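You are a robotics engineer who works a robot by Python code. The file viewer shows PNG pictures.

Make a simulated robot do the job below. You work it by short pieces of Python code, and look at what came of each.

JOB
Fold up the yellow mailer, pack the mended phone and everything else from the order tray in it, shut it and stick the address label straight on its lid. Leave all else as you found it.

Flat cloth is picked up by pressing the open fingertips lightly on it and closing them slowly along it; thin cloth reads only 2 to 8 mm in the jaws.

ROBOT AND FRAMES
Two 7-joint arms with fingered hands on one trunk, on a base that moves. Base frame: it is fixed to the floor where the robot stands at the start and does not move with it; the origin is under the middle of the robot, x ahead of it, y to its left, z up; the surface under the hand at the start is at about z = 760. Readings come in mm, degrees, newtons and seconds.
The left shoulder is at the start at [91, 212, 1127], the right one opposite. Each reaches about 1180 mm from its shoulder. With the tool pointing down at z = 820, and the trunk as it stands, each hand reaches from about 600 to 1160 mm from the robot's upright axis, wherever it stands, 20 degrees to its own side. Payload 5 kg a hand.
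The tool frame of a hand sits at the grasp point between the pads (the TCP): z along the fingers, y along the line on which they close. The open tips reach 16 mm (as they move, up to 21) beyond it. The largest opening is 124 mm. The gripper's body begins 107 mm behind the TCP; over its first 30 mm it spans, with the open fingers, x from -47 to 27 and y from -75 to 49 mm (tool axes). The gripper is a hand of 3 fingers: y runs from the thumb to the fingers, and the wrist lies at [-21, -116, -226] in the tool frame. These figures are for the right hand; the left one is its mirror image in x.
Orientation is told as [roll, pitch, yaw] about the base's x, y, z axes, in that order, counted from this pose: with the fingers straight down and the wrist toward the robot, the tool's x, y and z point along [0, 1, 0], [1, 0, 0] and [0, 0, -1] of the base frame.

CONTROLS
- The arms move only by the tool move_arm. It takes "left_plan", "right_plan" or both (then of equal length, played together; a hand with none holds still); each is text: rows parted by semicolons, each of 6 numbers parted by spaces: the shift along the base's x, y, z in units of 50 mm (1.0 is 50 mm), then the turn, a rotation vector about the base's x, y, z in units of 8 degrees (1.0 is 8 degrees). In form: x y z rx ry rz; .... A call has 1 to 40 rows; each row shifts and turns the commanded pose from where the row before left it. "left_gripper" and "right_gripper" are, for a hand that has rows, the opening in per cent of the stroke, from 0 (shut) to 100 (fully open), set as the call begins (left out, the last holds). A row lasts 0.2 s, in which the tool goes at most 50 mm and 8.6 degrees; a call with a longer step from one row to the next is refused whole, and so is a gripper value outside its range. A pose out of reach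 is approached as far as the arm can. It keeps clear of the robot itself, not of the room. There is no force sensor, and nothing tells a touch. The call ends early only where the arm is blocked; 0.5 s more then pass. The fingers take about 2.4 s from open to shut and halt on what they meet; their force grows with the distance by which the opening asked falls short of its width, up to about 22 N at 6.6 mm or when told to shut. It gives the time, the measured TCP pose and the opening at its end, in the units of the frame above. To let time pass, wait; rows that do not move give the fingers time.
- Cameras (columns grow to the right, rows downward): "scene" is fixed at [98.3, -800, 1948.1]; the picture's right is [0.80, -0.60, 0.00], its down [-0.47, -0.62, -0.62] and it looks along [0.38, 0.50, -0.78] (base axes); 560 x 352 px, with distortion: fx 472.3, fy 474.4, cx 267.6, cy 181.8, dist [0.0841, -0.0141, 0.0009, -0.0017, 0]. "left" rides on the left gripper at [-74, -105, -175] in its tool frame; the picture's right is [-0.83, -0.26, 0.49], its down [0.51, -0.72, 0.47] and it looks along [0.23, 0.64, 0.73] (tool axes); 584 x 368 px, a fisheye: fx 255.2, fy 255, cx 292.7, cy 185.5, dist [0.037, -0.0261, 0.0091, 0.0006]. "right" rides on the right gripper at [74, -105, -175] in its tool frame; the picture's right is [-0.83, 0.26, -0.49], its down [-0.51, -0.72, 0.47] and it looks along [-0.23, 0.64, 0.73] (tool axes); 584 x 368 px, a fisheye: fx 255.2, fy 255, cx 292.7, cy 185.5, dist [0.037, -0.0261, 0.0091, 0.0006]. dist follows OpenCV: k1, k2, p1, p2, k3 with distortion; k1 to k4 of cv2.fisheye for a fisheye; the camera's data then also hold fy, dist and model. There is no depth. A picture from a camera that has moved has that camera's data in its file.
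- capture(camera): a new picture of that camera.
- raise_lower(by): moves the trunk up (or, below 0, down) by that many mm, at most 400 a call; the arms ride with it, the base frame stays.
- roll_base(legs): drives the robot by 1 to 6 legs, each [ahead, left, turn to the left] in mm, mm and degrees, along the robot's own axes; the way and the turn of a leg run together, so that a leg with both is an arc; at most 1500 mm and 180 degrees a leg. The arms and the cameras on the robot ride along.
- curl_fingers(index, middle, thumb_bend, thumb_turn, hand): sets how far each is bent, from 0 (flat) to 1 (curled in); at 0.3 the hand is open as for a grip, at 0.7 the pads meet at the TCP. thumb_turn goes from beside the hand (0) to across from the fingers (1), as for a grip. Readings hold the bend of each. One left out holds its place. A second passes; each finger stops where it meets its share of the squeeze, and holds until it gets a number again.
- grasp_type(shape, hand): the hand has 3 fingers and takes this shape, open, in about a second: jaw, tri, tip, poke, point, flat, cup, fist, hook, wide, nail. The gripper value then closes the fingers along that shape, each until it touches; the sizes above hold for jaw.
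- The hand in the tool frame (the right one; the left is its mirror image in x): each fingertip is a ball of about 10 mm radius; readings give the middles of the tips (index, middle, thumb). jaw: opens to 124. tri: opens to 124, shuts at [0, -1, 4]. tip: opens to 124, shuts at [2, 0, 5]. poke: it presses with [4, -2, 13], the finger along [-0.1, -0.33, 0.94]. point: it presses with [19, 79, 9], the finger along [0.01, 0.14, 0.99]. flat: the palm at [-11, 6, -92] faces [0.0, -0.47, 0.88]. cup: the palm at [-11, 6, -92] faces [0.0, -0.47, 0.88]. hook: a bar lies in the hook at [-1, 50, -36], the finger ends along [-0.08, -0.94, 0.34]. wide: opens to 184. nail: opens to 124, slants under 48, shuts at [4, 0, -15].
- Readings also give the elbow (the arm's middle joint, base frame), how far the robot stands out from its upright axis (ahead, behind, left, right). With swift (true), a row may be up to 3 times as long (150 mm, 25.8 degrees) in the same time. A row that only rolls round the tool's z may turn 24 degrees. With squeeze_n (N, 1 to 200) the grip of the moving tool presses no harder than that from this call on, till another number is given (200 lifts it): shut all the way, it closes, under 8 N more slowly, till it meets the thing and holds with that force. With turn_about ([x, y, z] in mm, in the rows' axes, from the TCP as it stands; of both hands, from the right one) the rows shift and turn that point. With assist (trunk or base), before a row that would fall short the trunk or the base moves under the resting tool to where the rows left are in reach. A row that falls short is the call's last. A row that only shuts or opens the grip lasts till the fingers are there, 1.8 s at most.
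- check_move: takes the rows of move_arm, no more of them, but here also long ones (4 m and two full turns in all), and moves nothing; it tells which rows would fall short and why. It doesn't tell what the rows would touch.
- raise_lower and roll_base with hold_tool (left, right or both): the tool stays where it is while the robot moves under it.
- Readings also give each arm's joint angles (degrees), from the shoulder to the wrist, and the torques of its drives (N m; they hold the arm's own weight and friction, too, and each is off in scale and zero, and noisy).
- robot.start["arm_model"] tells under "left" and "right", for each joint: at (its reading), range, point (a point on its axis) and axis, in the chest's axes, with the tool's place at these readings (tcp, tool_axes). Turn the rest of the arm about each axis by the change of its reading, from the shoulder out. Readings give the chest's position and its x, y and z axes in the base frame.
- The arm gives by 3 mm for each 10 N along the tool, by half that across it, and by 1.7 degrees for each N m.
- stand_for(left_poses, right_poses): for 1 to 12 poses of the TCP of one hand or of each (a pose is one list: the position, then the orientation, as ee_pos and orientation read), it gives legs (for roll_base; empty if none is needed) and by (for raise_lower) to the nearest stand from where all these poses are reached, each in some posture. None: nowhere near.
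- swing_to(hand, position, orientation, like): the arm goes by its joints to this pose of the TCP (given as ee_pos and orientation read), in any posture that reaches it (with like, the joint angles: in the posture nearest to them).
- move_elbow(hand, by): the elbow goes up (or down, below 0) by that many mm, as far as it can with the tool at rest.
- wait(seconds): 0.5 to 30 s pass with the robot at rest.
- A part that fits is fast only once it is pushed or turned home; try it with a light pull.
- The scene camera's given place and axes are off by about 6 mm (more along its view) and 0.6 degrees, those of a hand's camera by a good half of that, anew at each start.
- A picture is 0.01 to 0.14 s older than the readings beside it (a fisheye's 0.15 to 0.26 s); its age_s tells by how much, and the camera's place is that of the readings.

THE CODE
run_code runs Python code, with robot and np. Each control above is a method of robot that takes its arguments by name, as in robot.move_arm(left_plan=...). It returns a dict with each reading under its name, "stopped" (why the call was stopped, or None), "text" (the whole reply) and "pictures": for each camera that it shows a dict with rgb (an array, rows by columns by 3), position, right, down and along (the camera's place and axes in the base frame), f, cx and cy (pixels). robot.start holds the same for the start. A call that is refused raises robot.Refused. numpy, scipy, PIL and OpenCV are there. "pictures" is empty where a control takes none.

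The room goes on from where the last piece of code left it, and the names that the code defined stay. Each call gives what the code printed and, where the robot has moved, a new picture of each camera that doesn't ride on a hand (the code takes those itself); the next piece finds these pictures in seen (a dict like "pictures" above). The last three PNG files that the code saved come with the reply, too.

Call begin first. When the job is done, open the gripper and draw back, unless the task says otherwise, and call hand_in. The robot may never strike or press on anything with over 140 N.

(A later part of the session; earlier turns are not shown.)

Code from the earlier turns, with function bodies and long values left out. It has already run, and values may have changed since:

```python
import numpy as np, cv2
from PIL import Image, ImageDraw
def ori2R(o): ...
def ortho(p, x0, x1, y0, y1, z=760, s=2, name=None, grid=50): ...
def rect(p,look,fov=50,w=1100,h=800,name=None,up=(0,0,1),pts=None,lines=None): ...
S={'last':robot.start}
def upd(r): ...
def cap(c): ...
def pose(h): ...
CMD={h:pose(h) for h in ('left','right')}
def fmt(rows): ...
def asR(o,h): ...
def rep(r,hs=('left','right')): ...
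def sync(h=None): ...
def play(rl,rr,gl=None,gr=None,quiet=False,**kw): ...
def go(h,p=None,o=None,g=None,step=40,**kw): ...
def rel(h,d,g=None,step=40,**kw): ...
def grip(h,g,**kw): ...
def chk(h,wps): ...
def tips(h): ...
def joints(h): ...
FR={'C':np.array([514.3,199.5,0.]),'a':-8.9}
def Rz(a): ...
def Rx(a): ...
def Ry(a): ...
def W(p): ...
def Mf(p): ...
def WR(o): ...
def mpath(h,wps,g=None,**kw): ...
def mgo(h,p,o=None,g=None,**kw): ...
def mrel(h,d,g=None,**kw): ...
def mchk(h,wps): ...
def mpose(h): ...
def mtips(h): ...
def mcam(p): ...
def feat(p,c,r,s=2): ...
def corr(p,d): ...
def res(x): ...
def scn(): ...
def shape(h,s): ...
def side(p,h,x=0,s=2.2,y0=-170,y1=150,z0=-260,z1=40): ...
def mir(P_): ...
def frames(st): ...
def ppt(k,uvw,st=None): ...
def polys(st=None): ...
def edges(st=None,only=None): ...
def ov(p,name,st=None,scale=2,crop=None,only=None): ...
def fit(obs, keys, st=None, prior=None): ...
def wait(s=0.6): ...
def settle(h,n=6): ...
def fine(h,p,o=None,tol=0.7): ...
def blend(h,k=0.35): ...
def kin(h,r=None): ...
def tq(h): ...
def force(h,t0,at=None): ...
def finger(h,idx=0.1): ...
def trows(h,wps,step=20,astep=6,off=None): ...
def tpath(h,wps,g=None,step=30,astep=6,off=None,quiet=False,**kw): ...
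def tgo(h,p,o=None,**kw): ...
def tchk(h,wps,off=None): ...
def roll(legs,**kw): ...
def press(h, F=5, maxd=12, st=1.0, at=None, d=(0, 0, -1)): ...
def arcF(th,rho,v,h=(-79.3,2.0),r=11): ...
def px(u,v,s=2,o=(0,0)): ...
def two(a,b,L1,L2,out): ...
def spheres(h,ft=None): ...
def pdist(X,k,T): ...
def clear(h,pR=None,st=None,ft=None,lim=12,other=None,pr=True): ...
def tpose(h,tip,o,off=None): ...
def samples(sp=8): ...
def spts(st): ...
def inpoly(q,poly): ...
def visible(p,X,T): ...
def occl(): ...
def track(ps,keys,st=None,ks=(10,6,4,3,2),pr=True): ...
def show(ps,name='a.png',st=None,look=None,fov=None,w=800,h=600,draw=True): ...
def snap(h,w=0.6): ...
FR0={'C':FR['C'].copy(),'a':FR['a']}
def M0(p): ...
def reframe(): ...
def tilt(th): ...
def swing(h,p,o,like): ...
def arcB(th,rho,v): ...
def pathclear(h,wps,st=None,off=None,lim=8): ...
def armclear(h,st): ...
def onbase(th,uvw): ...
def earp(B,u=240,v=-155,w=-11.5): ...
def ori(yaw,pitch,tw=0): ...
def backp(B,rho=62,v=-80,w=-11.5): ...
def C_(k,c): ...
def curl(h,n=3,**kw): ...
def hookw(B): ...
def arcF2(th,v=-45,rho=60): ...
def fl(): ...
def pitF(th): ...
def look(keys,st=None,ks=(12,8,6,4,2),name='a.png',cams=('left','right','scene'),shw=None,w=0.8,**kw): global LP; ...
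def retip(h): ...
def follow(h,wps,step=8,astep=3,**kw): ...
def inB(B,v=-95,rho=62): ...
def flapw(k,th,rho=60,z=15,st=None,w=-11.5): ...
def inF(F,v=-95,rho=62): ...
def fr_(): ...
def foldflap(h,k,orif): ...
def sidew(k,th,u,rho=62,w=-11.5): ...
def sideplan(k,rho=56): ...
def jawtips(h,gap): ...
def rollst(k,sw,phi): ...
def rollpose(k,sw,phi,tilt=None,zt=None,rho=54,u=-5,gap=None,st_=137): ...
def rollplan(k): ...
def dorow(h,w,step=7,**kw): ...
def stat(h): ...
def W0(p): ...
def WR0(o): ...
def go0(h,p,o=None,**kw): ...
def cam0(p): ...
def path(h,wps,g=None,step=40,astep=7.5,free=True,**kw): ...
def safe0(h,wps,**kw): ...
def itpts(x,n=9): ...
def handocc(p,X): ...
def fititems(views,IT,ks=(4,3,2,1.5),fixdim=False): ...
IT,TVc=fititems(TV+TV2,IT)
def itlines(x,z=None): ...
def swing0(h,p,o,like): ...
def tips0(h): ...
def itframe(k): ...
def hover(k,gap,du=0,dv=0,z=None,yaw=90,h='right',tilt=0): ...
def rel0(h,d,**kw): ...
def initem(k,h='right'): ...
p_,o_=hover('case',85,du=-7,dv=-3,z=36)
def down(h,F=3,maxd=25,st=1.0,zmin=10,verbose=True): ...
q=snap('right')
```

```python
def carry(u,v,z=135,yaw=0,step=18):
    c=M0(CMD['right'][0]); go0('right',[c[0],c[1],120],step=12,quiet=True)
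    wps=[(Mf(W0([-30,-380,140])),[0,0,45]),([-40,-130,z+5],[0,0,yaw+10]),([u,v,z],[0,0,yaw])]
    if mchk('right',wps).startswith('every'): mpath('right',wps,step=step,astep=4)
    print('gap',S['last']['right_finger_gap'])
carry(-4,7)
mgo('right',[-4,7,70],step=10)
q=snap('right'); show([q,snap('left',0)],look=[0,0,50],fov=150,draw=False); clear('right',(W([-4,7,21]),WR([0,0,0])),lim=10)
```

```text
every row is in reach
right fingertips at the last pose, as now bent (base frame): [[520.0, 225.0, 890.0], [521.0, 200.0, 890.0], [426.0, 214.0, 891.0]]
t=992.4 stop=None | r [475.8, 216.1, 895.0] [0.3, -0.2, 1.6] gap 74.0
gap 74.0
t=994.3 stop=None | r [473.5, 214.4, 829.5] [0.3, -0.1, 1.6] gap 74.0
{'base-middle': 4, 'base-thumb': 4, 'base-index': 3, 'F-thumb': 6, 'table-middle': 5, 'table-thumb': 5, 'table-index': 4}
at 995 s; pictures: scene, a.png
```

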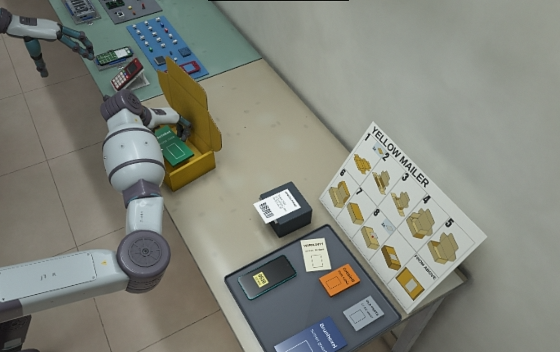

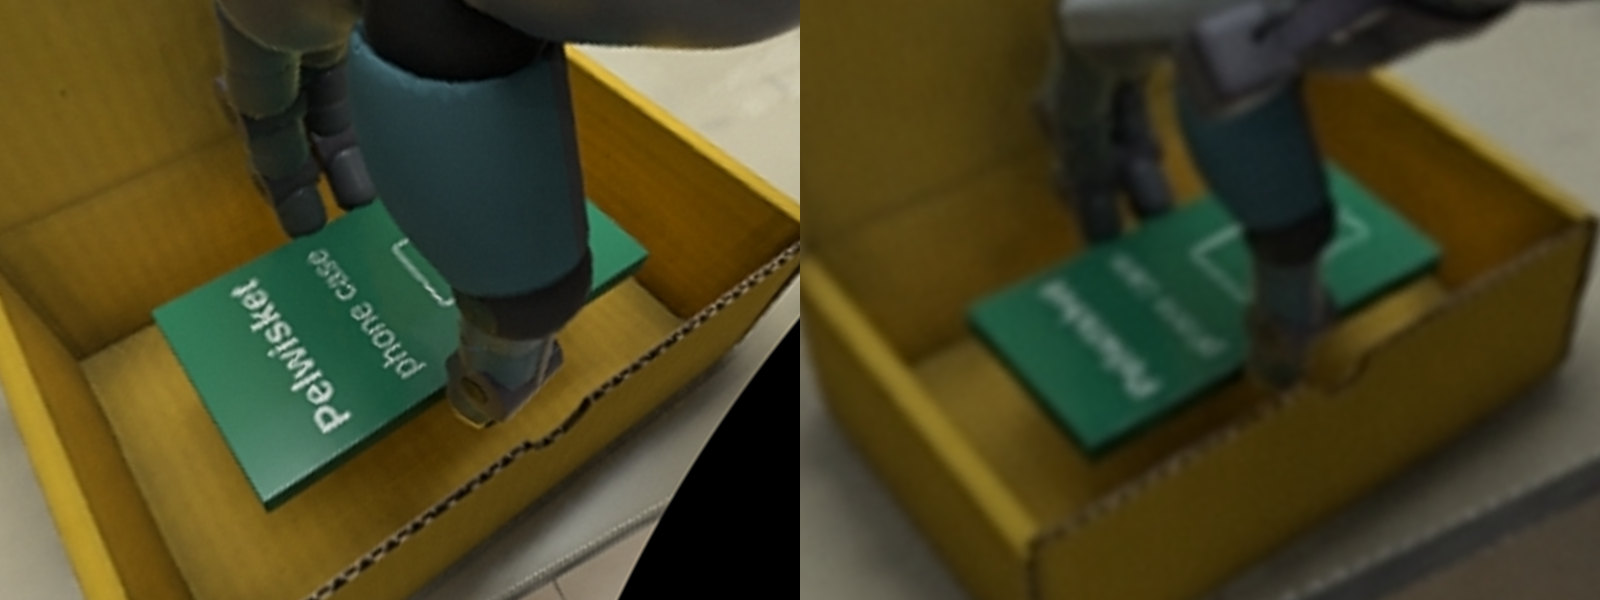

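```python
def place(u,v,z0,opening,F=2.0,yaw=0):
    mgo('right',[u,v,z0],[0,0,yaw],step=8,quiet=True); down('right',F,maxd=16,st=1.2)
    rel0('right',[0,0,1.0],free=False,quiet=True); grip('right',opening/1.24,quiet=True,squeeze_n=22); wait(0.8); print('open',S['last']['right_finger_gap'])
    mrel('right',[0,0,25],step=6,free=False,quiet=True); blend('right',0.7); mgo('right',[u-6,v,135],step=15,quiet=True)
place(-2,7,32,85)
mpath('right',[([-40,-130,145],[0,0,10])]); 
q=snap('right'); s_=snap('scene',0); ST=track([q,s_,snap('left',0)],['x','y','a','B','lid'],ks=(6,4,2)); reframe()
show([q,snap('left',0)],look=[0,0,30],fov=160,draw=False)
```

```text
down [(25.1, 0.8), (23.9, -0.1), (22.7, -0.1), (21.5, 0.3), (20.3, 0.3), (19.1, 1.1), (17.9, 3.7)] tips z [15.1 16.2 17.5]
open 86.1
t=1013.3 stop=None | r [441.5, 77.2, 904.3] [0.4, 0.1, 11.8] gap 84.9
{'x': 3.5, 'y': -0.9, 'a': 0.0, 'B': 88.6, 'lid': -0.7} med 0.26
frame [-32.2   6.1] 11.3
at 1015 s; pictures: scene, a.png
```

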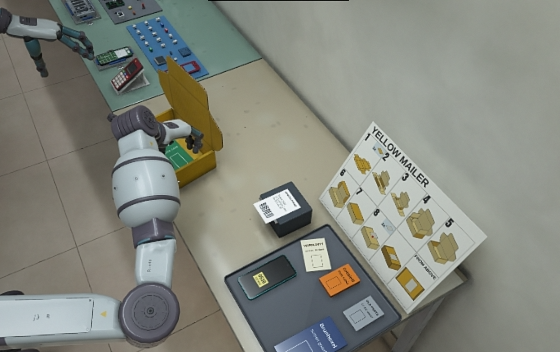

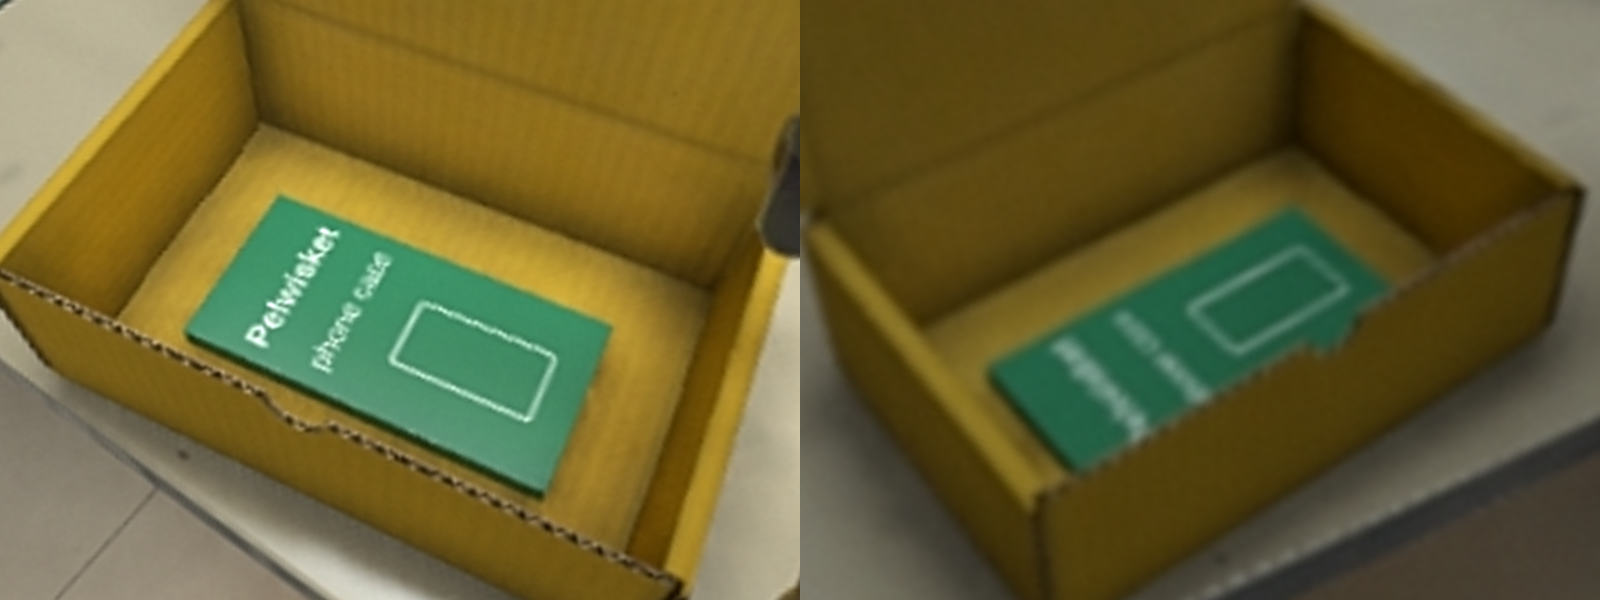

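```python
del IT['case']
def totray(k,gap,du=0,dv=0,yaw=90):
    p_,o_=hover(k,gap,du,dv,yaw=yaw)
    path('right',[(W0([-30,-380,150]),WR0([0,0,55])),(W0([p_[0],p_[1]-25,110]),WR0(o_))],g=gap/1.24,step=30,astep=6,quiet=True)
    q=snap('right',0.8); new,_=fititems([q],{k:IT[k]},ks=(5,3,2),fixdim=True); print('moved',np.round(np.array(new[k])-IT[k],1)[:3]); return q,new[k]
q,new=totray('phone',80,dv=-3)
rect(q,W0([30,-530,10]),fov=50,w=1100,h=750,name='a.png',lines=itlines(new));
```

```text
{'phone': [33.9, -525.6, 2.6, 150.6, 72.9, 9.8]} med 0.06
moved [ 1.8  4.8 -0.9]
at 1022 s; pictures: scene, a.png
```

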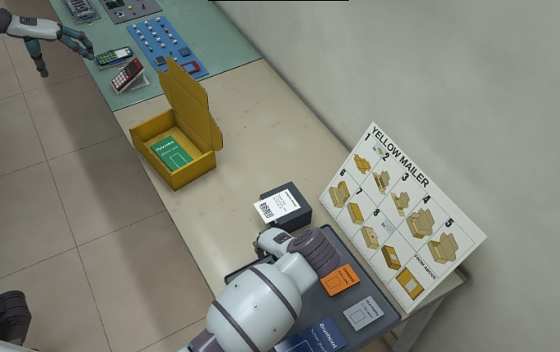

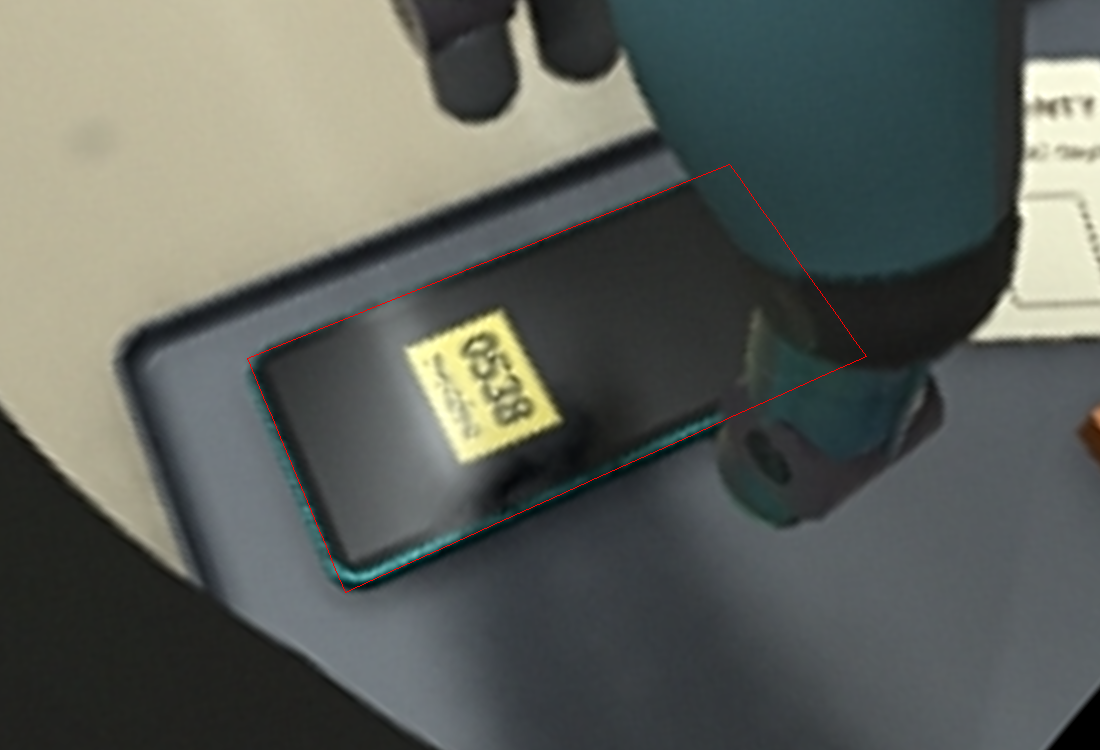

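```python
IT['phone']=new
a=ortho(cam0(q),-80,120,-580,-440,z=10,s=4,grid=10); b=ortho(cam0(q),-80,120,-580,-440,z=2.5,s=4,grid=10)
Image.fromarray(np.hstack([np.array(a),np.array(b)])).save('a.png'); print(M0(q['position']))
```

```text
[ -30.44058827 -669.08198963  287.25591747]
at 1022 s; pictures: a.png
```

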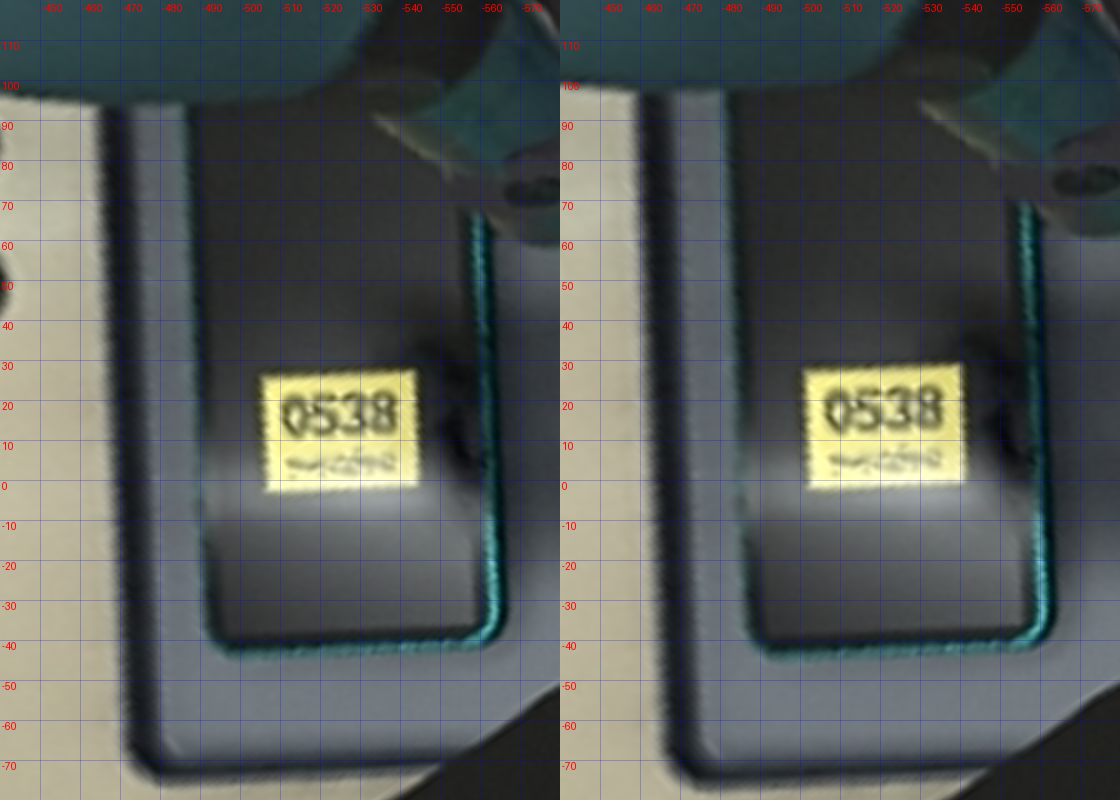

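```python
p_,o_=hover('phone',84,du=-3,dv=-5.5,z=34); go0('right',p_,o_,g=84/1.24,step=15); wait(0.8); print(initem('phone'))
down('right',1.5,st=1.0); print(initem('phone'))
c,R=itframe('phone')
rel0('right',R@[0,-15,0.7],step=3,free=False); print(initem('phone'),S['last']['right_finger_gap'])
rel0('right',R@[0,3,3],step=3,free=False,quiet=True); down('right',3,st=1.0); print(initem('phone'))
q=snap('right'); new,_=fititems([q],{'phone':list(np.array(IT['phone'])+[0,-13,0,0,0,0])},ks=(8,5,3,2),fixdim=True)
rect(q,W0([30,-530,10]),fov=55,w=1100,h=750,name='a.png',lines=itlines(new['phone']));
```

```text
t=1025.5 stop=None | r [456.7, -334.8, 792.7] [0.3, 0.0, 83.1] gap 83.3
[[-11.0, 44.9, 27.8], [12.6, 43.3, 27.7], [-1.6, -58.8, 28.4]]
down [(26.7, -0.1), (25.7, -0.4), (24.7, -0.2), (23.7, -0.4), (22.7, -0.1), (21.7, 0.1), (20.7, 1.6)] tips z [15.  14.2 15.4]
[[-10.3, 45.8, 15.0], [13.7, 46.4, 14.2], [-0.9, -57.9, 15.4]]
t=1034.7 stop=None | r [455.5, -349.1, 780.0] [0.3, -0.1, 83.1] gap 84.3
[[-9.9, 30.9, 16.2], [15.2, 31.1, 15.8], [-0.7, -74.0, 15.9]] 84.3
down [(21.4, 0.6), (20.4, 0.4), (19.4, 1.7), (18.4, 2.7), (17.4, 3.4)] tips z [15.6 15.4 15.6]
[[-10.2, 34.0, 15.6], [11.9, 34.8, 15.4], [-1.8, -69.7, 15.6]]
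{'phone': [35.2, -539.9, 2.9, 150.7, 73.0, 9.9]} med 0.1
at 1040 s; pictures: scene, a.png
```

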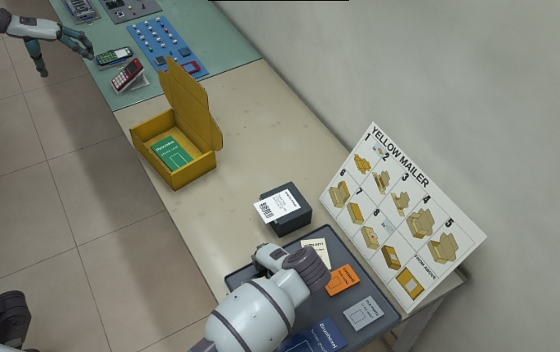

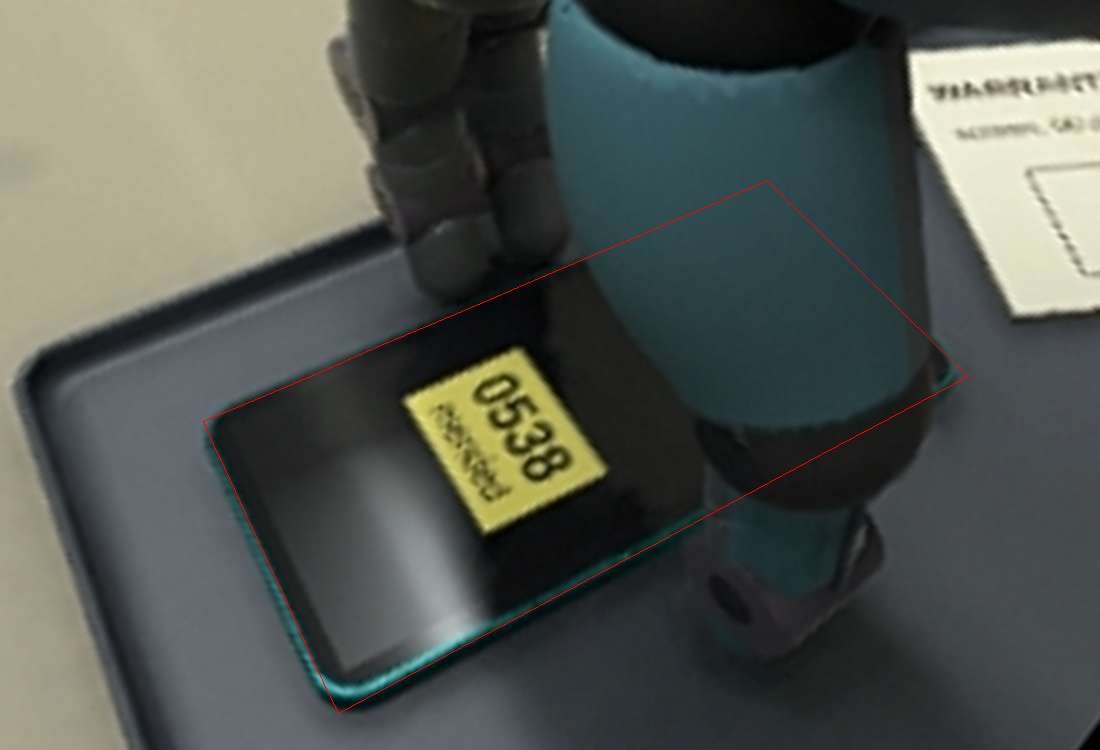

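```python
IT['phone']=new['phone']; t=np.array(initem('phone')); print(t)
c,R=itframe('phone'); dv=-(t[:2,1].mean()+t[2,1])/2; du=-(t[:2,0].mean()+t[2,0])/2
rel0('right',R@[du,dv,1.8],step=3,free=False,quiet=True)
grip('right',0,squeeze_n=15,quiet=True); wait(1); print(S['last']['right_finger_gap'],initem('phone'))
rel0('right',[0,0,14],step=3,free=False); wait(1); print(S['last']['right_finger_gap'],initem('phone'))
q=snap('right'); rect(q,W0([30,-540,20]),fov=55,w=1100,h=750,name='a.png',lines=itlines(IT['phone']));
```

```text
[[-10.7  48.2  16. ]
 [ 11.4  48.9  15.8]
 [ -2.6 -55.5  15.6]]
68.6 [[-10.8, 42.4, 14.8], [13.0, 42.7, 15.8], [-1.3, -46.8, 16.5]]
t=1046.8 stop=None | r [457.5, -343.0, 793.1] [0.3, 0.0, 83.2] gap 43.5
11.9 [[-8.7, 12.4, 28.7], [14.3, 17.5, 28.8], [-0.3, -19.7, 29.2]]
at 1049 s; pictures: scene, a.png
```

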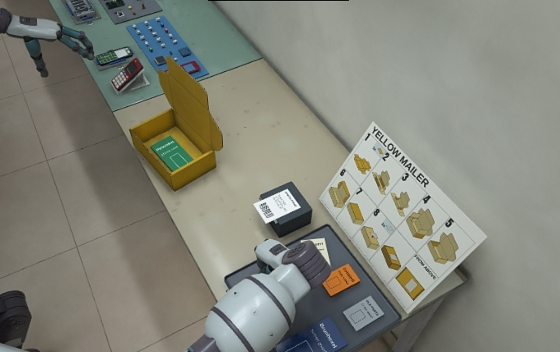

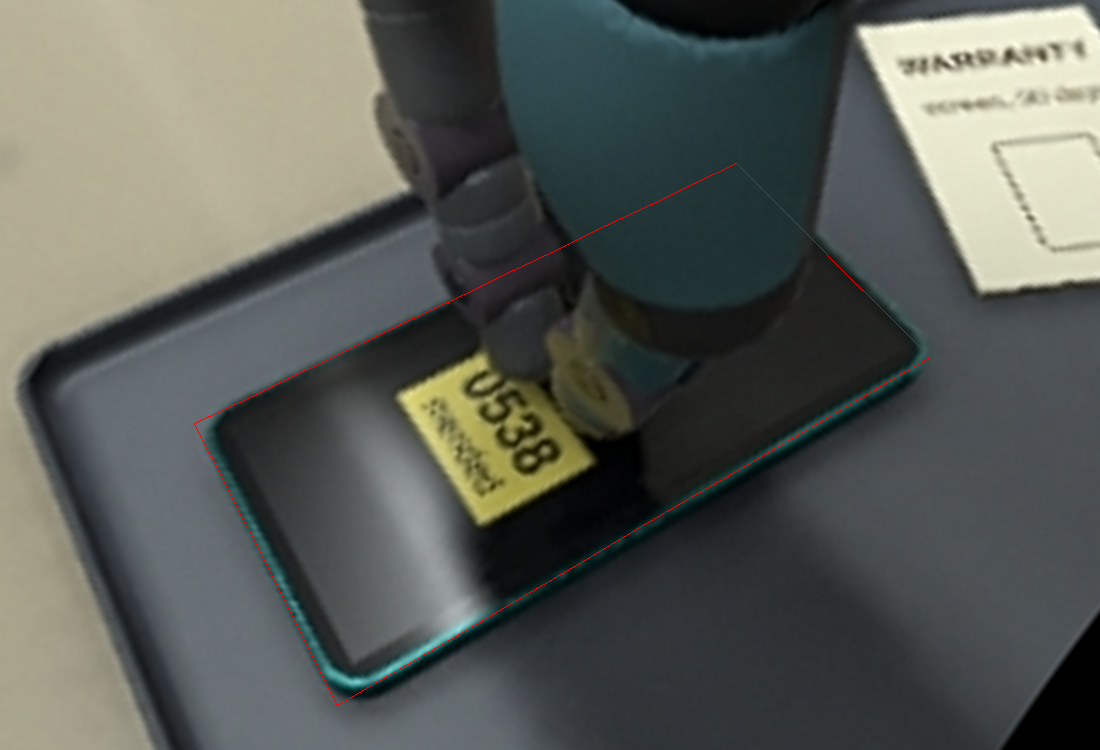

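```python
rel0('right',[0,0,30],step=10,free=False,quiet=True); blend('right',1)
safe0('right',[([20,-540,140],[0,0,70]),([-40,-480,170],[40,0,0])],g=0)
pc=M0(snap('right')['position']); print(pc)
tl=pc+[25,150,-87]; print(tl)
Rl=Rx(-30)@ori2R([0,0,0])
clear('left',(W0(tl),WR0(Rl)),lim=40)
chk('left',[(W0([-200,0,330]),WR0([0,-5,0])),(W0(tl),WR0(Rl))])
```

```text
every row is in reach
right fingertips at the last pose, as now bent (base frame): [[401.0, -264.0, 930.0], [396.0, -283.0, 917.0], [388.0, -271.0, 926.0]]
t=1055.1 stop=None | r [392.2, -272.0, 929.3] [39.9, -0.1, -9.6] gap 0.0
[-147.69009845 -538.79873872  350.72528712]
[-122.69009845 -388.79873872  263.72528712]
{}
every row is in reach
left fingertips at the last pose, as now bent (base frame): [[395.0, -189.0, 1024.0], [400.0, -170.0, 1012.0], [256.0, -157.0, 1021.0]]
at 1056 s; pictures: scene
```

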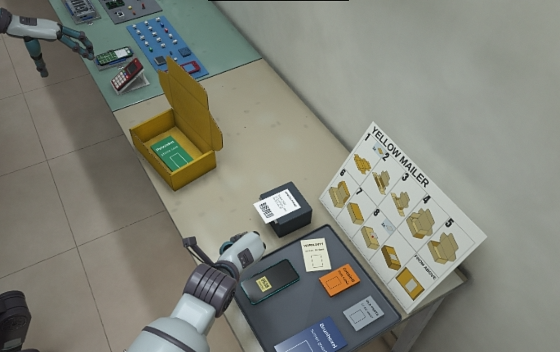

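```python
import inspect
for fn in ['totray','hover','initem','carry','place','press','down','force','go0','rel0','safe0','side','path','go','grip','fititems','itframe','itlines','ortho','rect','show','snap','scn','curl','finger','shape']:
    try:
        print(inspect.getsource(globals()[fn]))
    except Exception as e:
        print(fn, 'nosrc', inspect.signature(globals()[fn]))
```

```text
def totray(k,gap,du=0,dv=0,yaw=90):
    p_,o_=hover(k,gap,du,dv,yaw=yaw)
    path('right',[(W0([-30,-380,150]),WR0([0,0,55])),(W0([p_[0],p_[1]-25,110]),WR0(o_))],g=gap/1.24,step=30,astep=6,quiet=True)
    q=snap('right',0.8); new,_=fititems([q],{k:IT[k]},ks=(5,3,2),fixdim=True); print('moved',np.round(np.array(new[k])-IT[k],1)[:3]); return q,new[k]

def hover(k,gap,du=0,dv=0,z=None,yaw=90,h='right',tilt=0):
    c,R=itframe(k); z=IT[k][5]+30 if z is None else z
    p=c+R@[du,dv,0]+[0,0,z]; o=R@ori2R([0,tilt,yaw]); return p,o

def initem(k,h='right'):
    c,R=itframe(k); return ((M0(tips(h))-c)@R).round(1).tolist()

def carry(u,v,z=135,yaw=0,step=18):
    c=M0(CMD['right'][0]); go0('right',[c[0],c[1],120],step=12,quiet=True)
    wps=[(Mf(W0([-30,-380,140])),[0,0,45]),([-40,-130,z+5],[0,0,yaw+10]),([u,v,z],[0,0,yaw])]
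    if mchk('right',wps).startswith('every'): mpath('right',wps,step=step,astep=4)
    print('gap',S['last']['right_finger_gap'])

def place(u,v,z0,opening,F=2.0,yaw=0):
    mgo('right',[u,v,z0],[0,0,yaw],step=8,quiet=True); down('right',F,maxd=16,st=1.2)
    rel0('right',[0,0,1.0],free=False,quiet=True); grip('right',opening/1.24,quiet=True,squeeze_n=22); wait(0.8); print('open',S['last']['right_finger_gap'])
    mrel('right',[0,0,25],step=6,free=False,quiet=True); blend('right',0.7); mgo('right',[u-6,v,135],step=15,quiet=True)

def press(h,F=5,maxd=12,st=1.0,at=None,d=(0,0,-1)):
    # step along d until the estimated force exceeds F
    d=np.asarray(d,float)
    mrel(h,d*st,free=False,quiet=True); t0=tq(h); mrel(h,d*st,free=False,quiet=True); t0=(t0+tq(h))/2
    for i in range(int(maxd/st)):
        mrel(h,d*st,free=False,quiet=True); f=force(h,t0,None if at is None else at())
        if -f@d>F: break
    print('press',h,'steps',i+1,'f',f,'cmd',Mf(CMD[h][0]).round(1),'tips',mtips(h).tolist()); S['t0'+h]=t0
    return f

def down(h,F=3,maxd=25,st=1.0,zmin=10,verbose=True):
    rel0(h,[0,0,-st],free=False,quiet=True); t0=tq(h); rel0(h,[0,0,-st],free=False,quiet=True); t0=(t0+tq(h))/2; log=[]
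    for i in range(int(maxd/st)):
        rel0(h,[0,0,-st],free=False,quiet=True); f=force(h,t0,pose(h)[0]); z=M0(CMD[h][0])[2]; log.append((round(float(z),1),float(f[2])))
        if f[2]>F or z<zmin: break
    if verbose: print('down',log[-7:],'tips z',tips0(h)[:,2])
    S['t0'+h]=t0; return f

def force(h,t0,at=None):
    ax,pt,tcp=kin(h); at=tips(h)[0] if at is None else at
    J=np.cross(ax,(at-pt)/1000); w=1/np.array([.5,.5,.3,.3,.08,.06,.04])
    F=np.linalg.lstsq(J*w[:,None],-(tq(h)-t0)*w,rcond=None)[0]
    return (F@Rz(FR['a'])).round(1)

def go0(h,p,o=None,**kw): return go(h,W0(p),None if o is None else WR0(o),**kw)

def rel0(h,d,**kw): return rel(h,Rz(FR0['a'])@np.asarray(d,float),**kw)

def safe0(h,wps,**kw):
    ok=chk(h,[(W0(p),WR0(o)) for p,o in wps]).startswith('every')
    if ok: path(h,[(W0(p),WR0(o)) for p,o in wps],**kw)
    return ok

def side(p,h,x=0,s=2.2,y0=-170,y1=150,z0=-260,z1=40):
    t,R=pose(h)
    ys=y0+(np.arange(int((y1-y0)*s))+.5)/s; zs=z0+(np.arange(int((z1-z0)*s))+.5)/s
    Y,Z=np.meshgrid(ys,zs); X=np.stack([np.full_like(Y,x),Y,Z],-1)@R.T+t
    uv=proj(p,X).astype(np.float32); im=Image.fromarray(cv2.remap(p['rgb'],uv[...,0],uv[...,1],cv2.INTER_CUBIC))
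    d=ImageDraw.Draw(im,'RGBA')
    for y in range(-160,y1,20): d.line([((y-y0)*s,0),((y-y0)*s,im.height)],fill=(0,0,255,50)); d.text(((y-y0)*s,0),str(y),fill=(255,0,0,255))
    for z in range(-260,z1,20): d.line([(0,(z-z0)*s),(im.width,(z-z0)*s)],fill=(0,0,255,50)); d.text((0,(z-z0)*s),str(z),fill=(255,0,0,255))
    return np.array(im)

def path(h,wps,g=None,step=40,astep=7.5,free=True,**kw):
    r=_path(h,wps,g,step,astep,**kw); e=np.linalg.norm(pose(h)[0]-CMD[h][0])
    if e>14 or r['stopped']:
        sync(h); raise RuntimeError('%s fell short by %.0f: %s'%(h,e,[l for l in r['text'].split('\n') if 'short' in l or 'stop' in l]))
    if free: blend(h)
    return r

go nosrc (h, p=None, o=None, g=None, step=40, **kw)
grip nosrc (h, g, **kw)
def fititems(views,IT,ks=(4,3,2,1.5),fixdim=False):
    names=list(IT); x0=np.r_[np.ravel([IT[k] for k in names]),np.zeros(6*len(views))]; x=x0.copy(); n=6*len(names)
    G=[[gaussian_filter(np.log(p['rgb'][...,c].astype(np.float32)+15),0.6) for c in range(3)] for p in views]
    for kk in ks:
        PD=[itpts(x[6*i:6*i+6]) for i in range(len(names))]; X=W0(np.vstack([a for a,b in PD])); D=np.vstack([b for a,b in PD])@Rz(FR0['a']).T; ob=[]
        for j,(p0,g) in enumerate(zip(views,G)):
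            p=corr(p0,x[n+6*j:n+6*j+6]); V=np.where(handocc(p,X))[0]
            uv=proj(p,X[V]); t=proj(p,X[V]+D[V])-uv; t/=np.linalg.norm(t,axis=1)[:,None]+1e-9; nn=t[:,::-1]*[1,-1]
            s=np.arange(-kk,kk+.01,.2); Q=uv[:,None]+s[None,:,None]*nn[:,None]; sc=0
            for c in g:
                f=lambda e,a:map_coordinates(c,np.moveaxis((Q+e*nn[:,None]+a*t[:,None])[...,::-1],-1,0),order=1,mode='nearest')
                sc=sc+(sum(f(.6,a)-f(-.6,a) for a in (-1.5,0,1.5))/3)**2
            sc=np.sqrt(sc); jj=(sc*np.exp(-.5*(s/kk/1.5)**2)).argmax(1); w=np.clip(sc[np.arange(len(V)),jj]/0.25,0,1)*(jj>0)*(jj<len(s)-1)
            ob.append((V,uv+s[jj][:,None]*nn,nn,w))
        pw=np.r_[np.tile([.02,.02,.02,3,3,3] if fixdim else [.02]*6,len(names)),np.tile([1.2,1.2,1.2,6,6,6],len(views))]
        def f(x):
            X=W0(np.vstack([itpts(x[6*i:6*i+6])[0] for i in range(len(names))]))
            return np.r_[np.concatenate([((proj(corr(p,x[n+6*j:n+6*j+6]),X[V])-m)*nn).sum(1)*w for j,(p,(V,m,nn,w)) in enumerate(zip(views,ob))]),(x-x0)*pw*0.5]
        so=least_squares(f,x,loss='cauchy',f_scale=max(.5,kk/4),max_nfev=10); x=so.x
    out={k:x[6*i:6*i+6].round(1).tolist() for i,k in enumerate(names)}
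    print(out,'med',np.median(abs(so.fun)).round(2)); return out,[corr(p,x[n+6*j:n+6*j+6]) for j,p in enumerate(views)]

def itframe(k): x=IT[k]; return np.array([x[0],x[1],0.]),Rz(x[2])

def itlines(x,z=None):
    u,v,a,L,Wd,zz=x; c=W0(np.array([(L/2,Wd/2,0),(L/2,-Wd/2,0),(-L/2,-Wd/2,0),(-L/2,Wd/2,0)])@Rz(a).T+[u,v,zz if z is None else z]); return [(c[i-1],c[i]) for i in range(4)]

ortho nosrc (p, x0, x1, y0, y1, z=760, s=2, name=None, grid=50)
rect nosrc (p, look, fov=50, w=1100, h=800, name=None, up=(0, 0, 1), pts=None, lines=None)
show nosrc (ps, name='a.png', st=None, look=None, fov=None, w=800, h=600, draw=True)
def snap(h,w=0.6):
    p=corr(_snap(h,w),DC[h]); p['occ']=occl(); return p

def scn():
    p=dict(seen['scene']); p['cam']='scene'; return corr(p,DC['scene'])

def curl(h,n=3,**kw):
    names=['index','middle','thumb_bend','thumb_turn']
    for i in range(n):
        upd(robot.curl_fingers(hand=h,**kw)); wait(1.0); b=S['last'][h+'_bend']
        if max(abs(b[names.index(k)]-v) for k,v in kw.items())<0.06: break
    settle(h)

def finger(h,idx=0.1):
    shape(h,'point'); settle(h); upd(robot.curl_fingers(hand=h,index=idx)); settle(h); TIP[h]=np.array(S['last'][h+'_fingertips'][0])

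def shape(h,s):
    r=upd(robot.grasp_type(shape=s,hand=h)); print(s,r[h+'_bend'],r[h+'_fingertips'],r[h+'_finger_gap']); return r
at 1056 s; pictures: none, as the robot has not moved
```

```python
wait(0.5)
q=snap('right'); 
Image.fromarray(q['rgb']).resize((1168,736),Image.LANCZOS).save('a.png')
r=robot.capture(camera='scene'); Image.fromarray(r['pictures']['scene']['rgb']).resize((1120,704),Image.LANCZOS).save('b.png')
stat() if True else None
print(S['last']['text'][:1500])
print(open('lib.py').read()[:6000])
```

```text
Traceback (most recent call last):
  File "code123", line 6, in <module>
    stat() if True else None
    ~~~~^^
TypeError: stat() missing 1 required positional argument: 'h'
at 1060 s; pictures: scene, a.png, b.png
```

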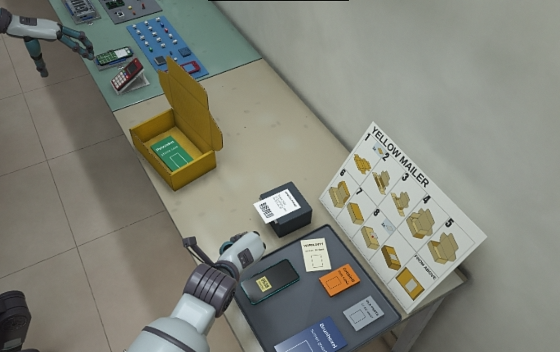

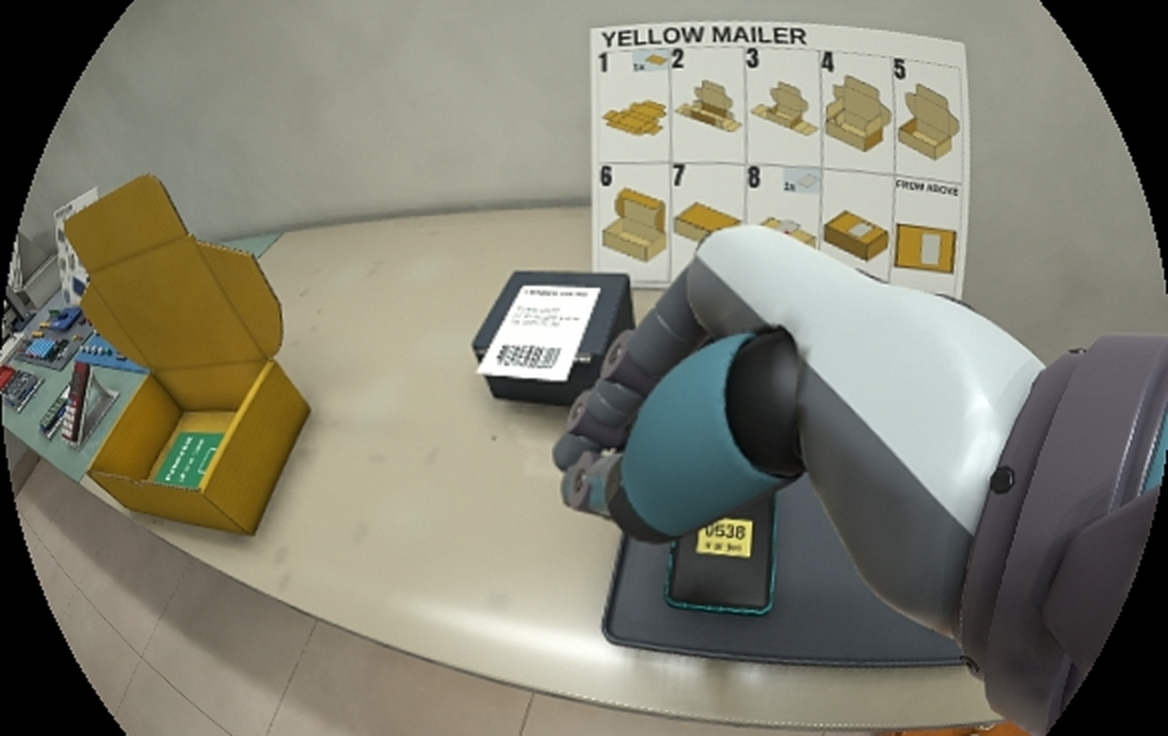

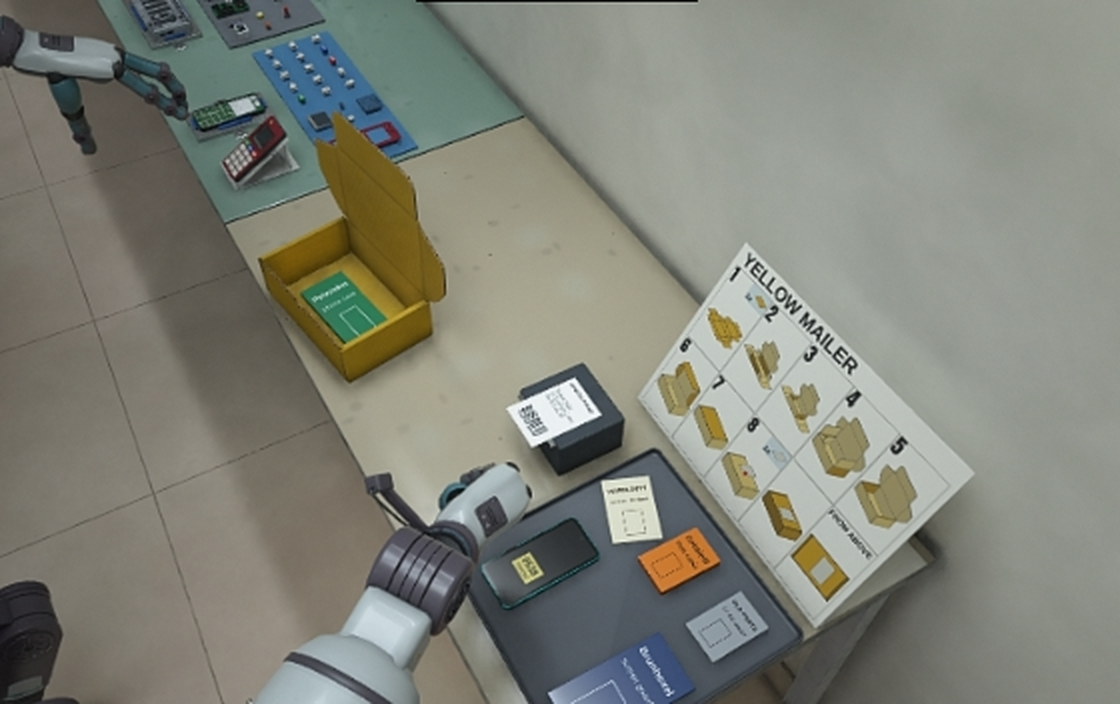

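```python
tl=np.array([-123,-389,264.]); Rl=Rx(-30)@ori2R([0,0,0])
wps=[(W0([-200,0,330]),WR0([0,-5,0])),(W0(tl),WR0(Rl))]
print(chk('left',wps))
path('left',wps,g=100,step=25,astep=5,quiet=True)
q=snap('left'); Image.fromarray(q['rgb']).resize((1168,736),Image.LANCZOS).save('a.png')
Image.fromarray(side(q,'right')).save('b.png')
print(cam0(q)['position'], M0(pose('right')[0]))
```

```text
every row is in reach
left fingertips at the last pose, as now bent (base frame): [[395.0, -189.0, 1025.0], [400.0, -170.0, 1012.0], [256.0, -157.0, 1022.0]]
every row is in reach
left fingertips at the last pose, as now bent (base frame): [[395.0, -189.0, 1025.0], [400.0, -170.0, 1012.0], [256.0, -157.0, 1022.0]]
[-229.28559353 -371.27469195  454.86086114] [ -41.23330722 -481.50831441  169.8       ]
at 1068 s; pictures: scene, a.png, b.png
```

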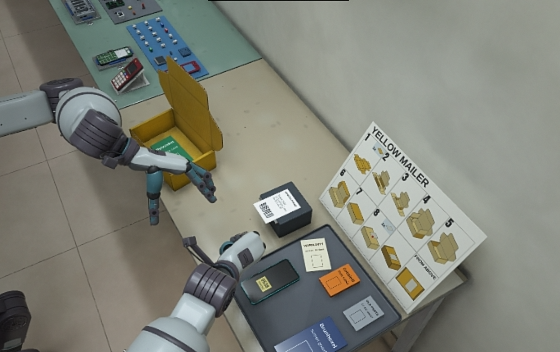

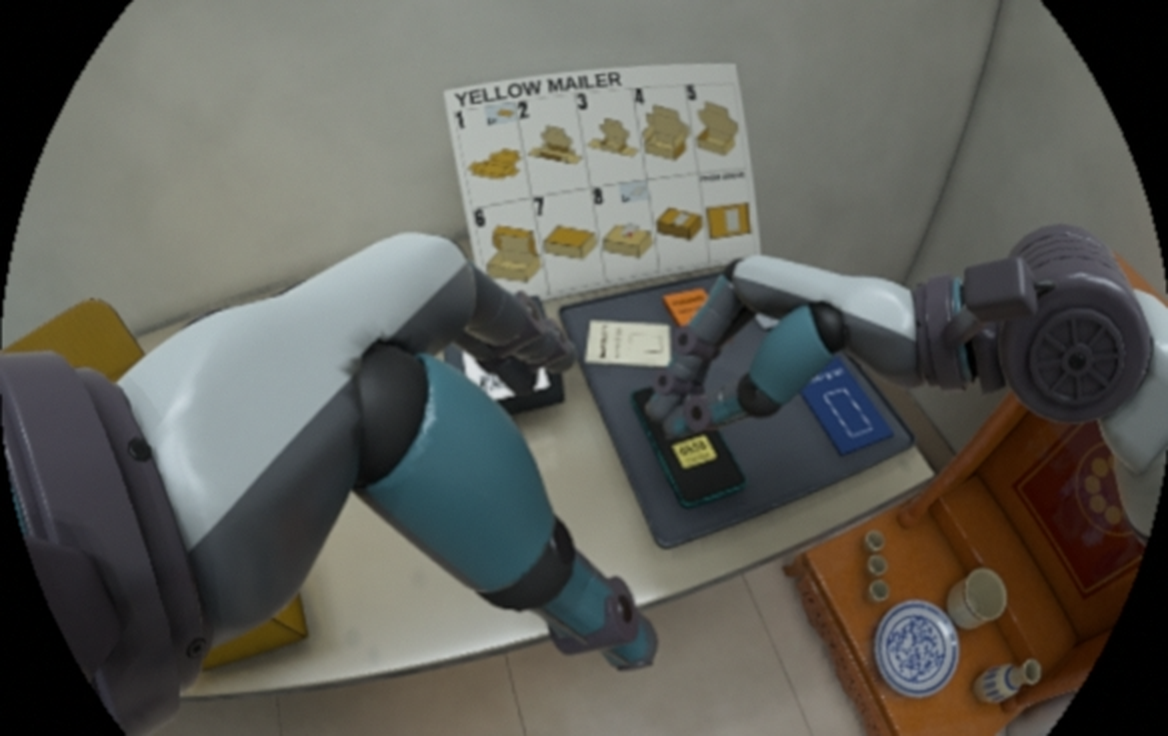

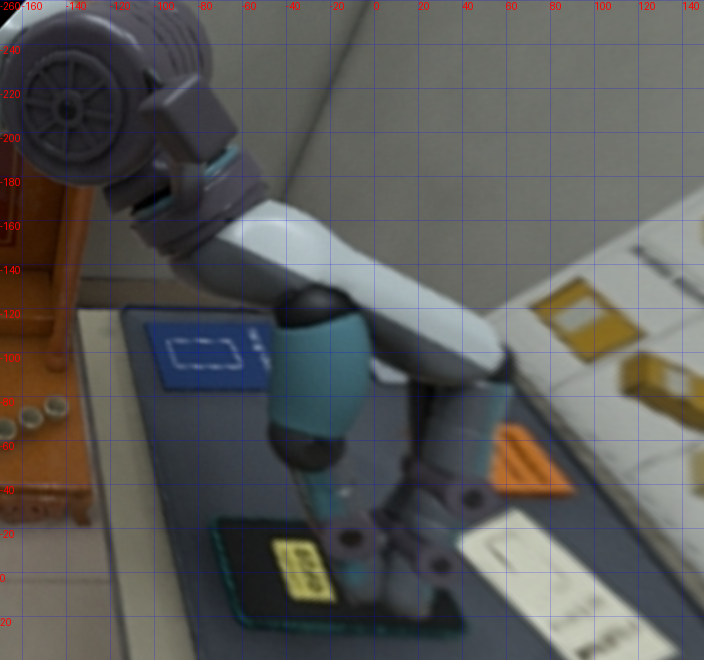

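```python
shape('left','nail'); settle('left')
outs=[]
for g in (73,59,45,25):
    grip('left',g/1.24,quiet=True); wait(1.0); print(g,S['last']['left_finger_gap'],S['last']['left_bend'],S['last']['left_fingertips'])
    q=snap('right'); outs.append(side(q,'left',x=0,s=3,y0=-90,y1=90,z0=-110,z1=40))
Image.fromarray(q['rgb']).resize((1168,736),Image.LANCZOS).save('a.png')
Image.fromarray(np.vstack([np.hstack(outs[:2]),np.hstack(outs[2:])])).save('b.png')
t,R=pose('left'); print((q['position']-t)@R)
```

```text
nail [0.3, 0.92, 0.33, 0.97] [[-0.8, 70.4, 2.9], [12.9, -4.2, -54.3], [0.0, -71.6, 1.2]] 118.7
left [0.3, 0.93, 0.33, 0.97] [[-0.8, 70.4, 2.9], [13.4, -4.2, -56.1], [0.0, -71.6, 1.2]] 118.8
73 74.1 [0.45, 0.93, 0.47, 1.0] [[0.7, 46.0, 5.6], [12.7, -4.2, -56.6], [-0.4, -46.8, 4.1]]
59 58.6 [0.55, 0.93, 0.43, 1.0] [[-1.0, 38.3, -6.4], [13.6, -4.4, -55.3], [-1.1, -40.7, -7.9]]
45 44.2 [0.66, 0.93, 0.46, 1.0] [[-2.9, 32.2, -15.2], [13.0, -3.9, -57.2], [-3.2, -32.6, -15.8]]
25 25.4 [0.72, 0.93, 0.5, 1.0] [[-5.4, 23.4, -14.8], [13.0, -3.9, -57.2], [-2.6, -22.9, -16.2]]
[-171.81911758  -26.42217039   -2.28225835]
at 1085 s; pictures: scene, a.png, b.png
```

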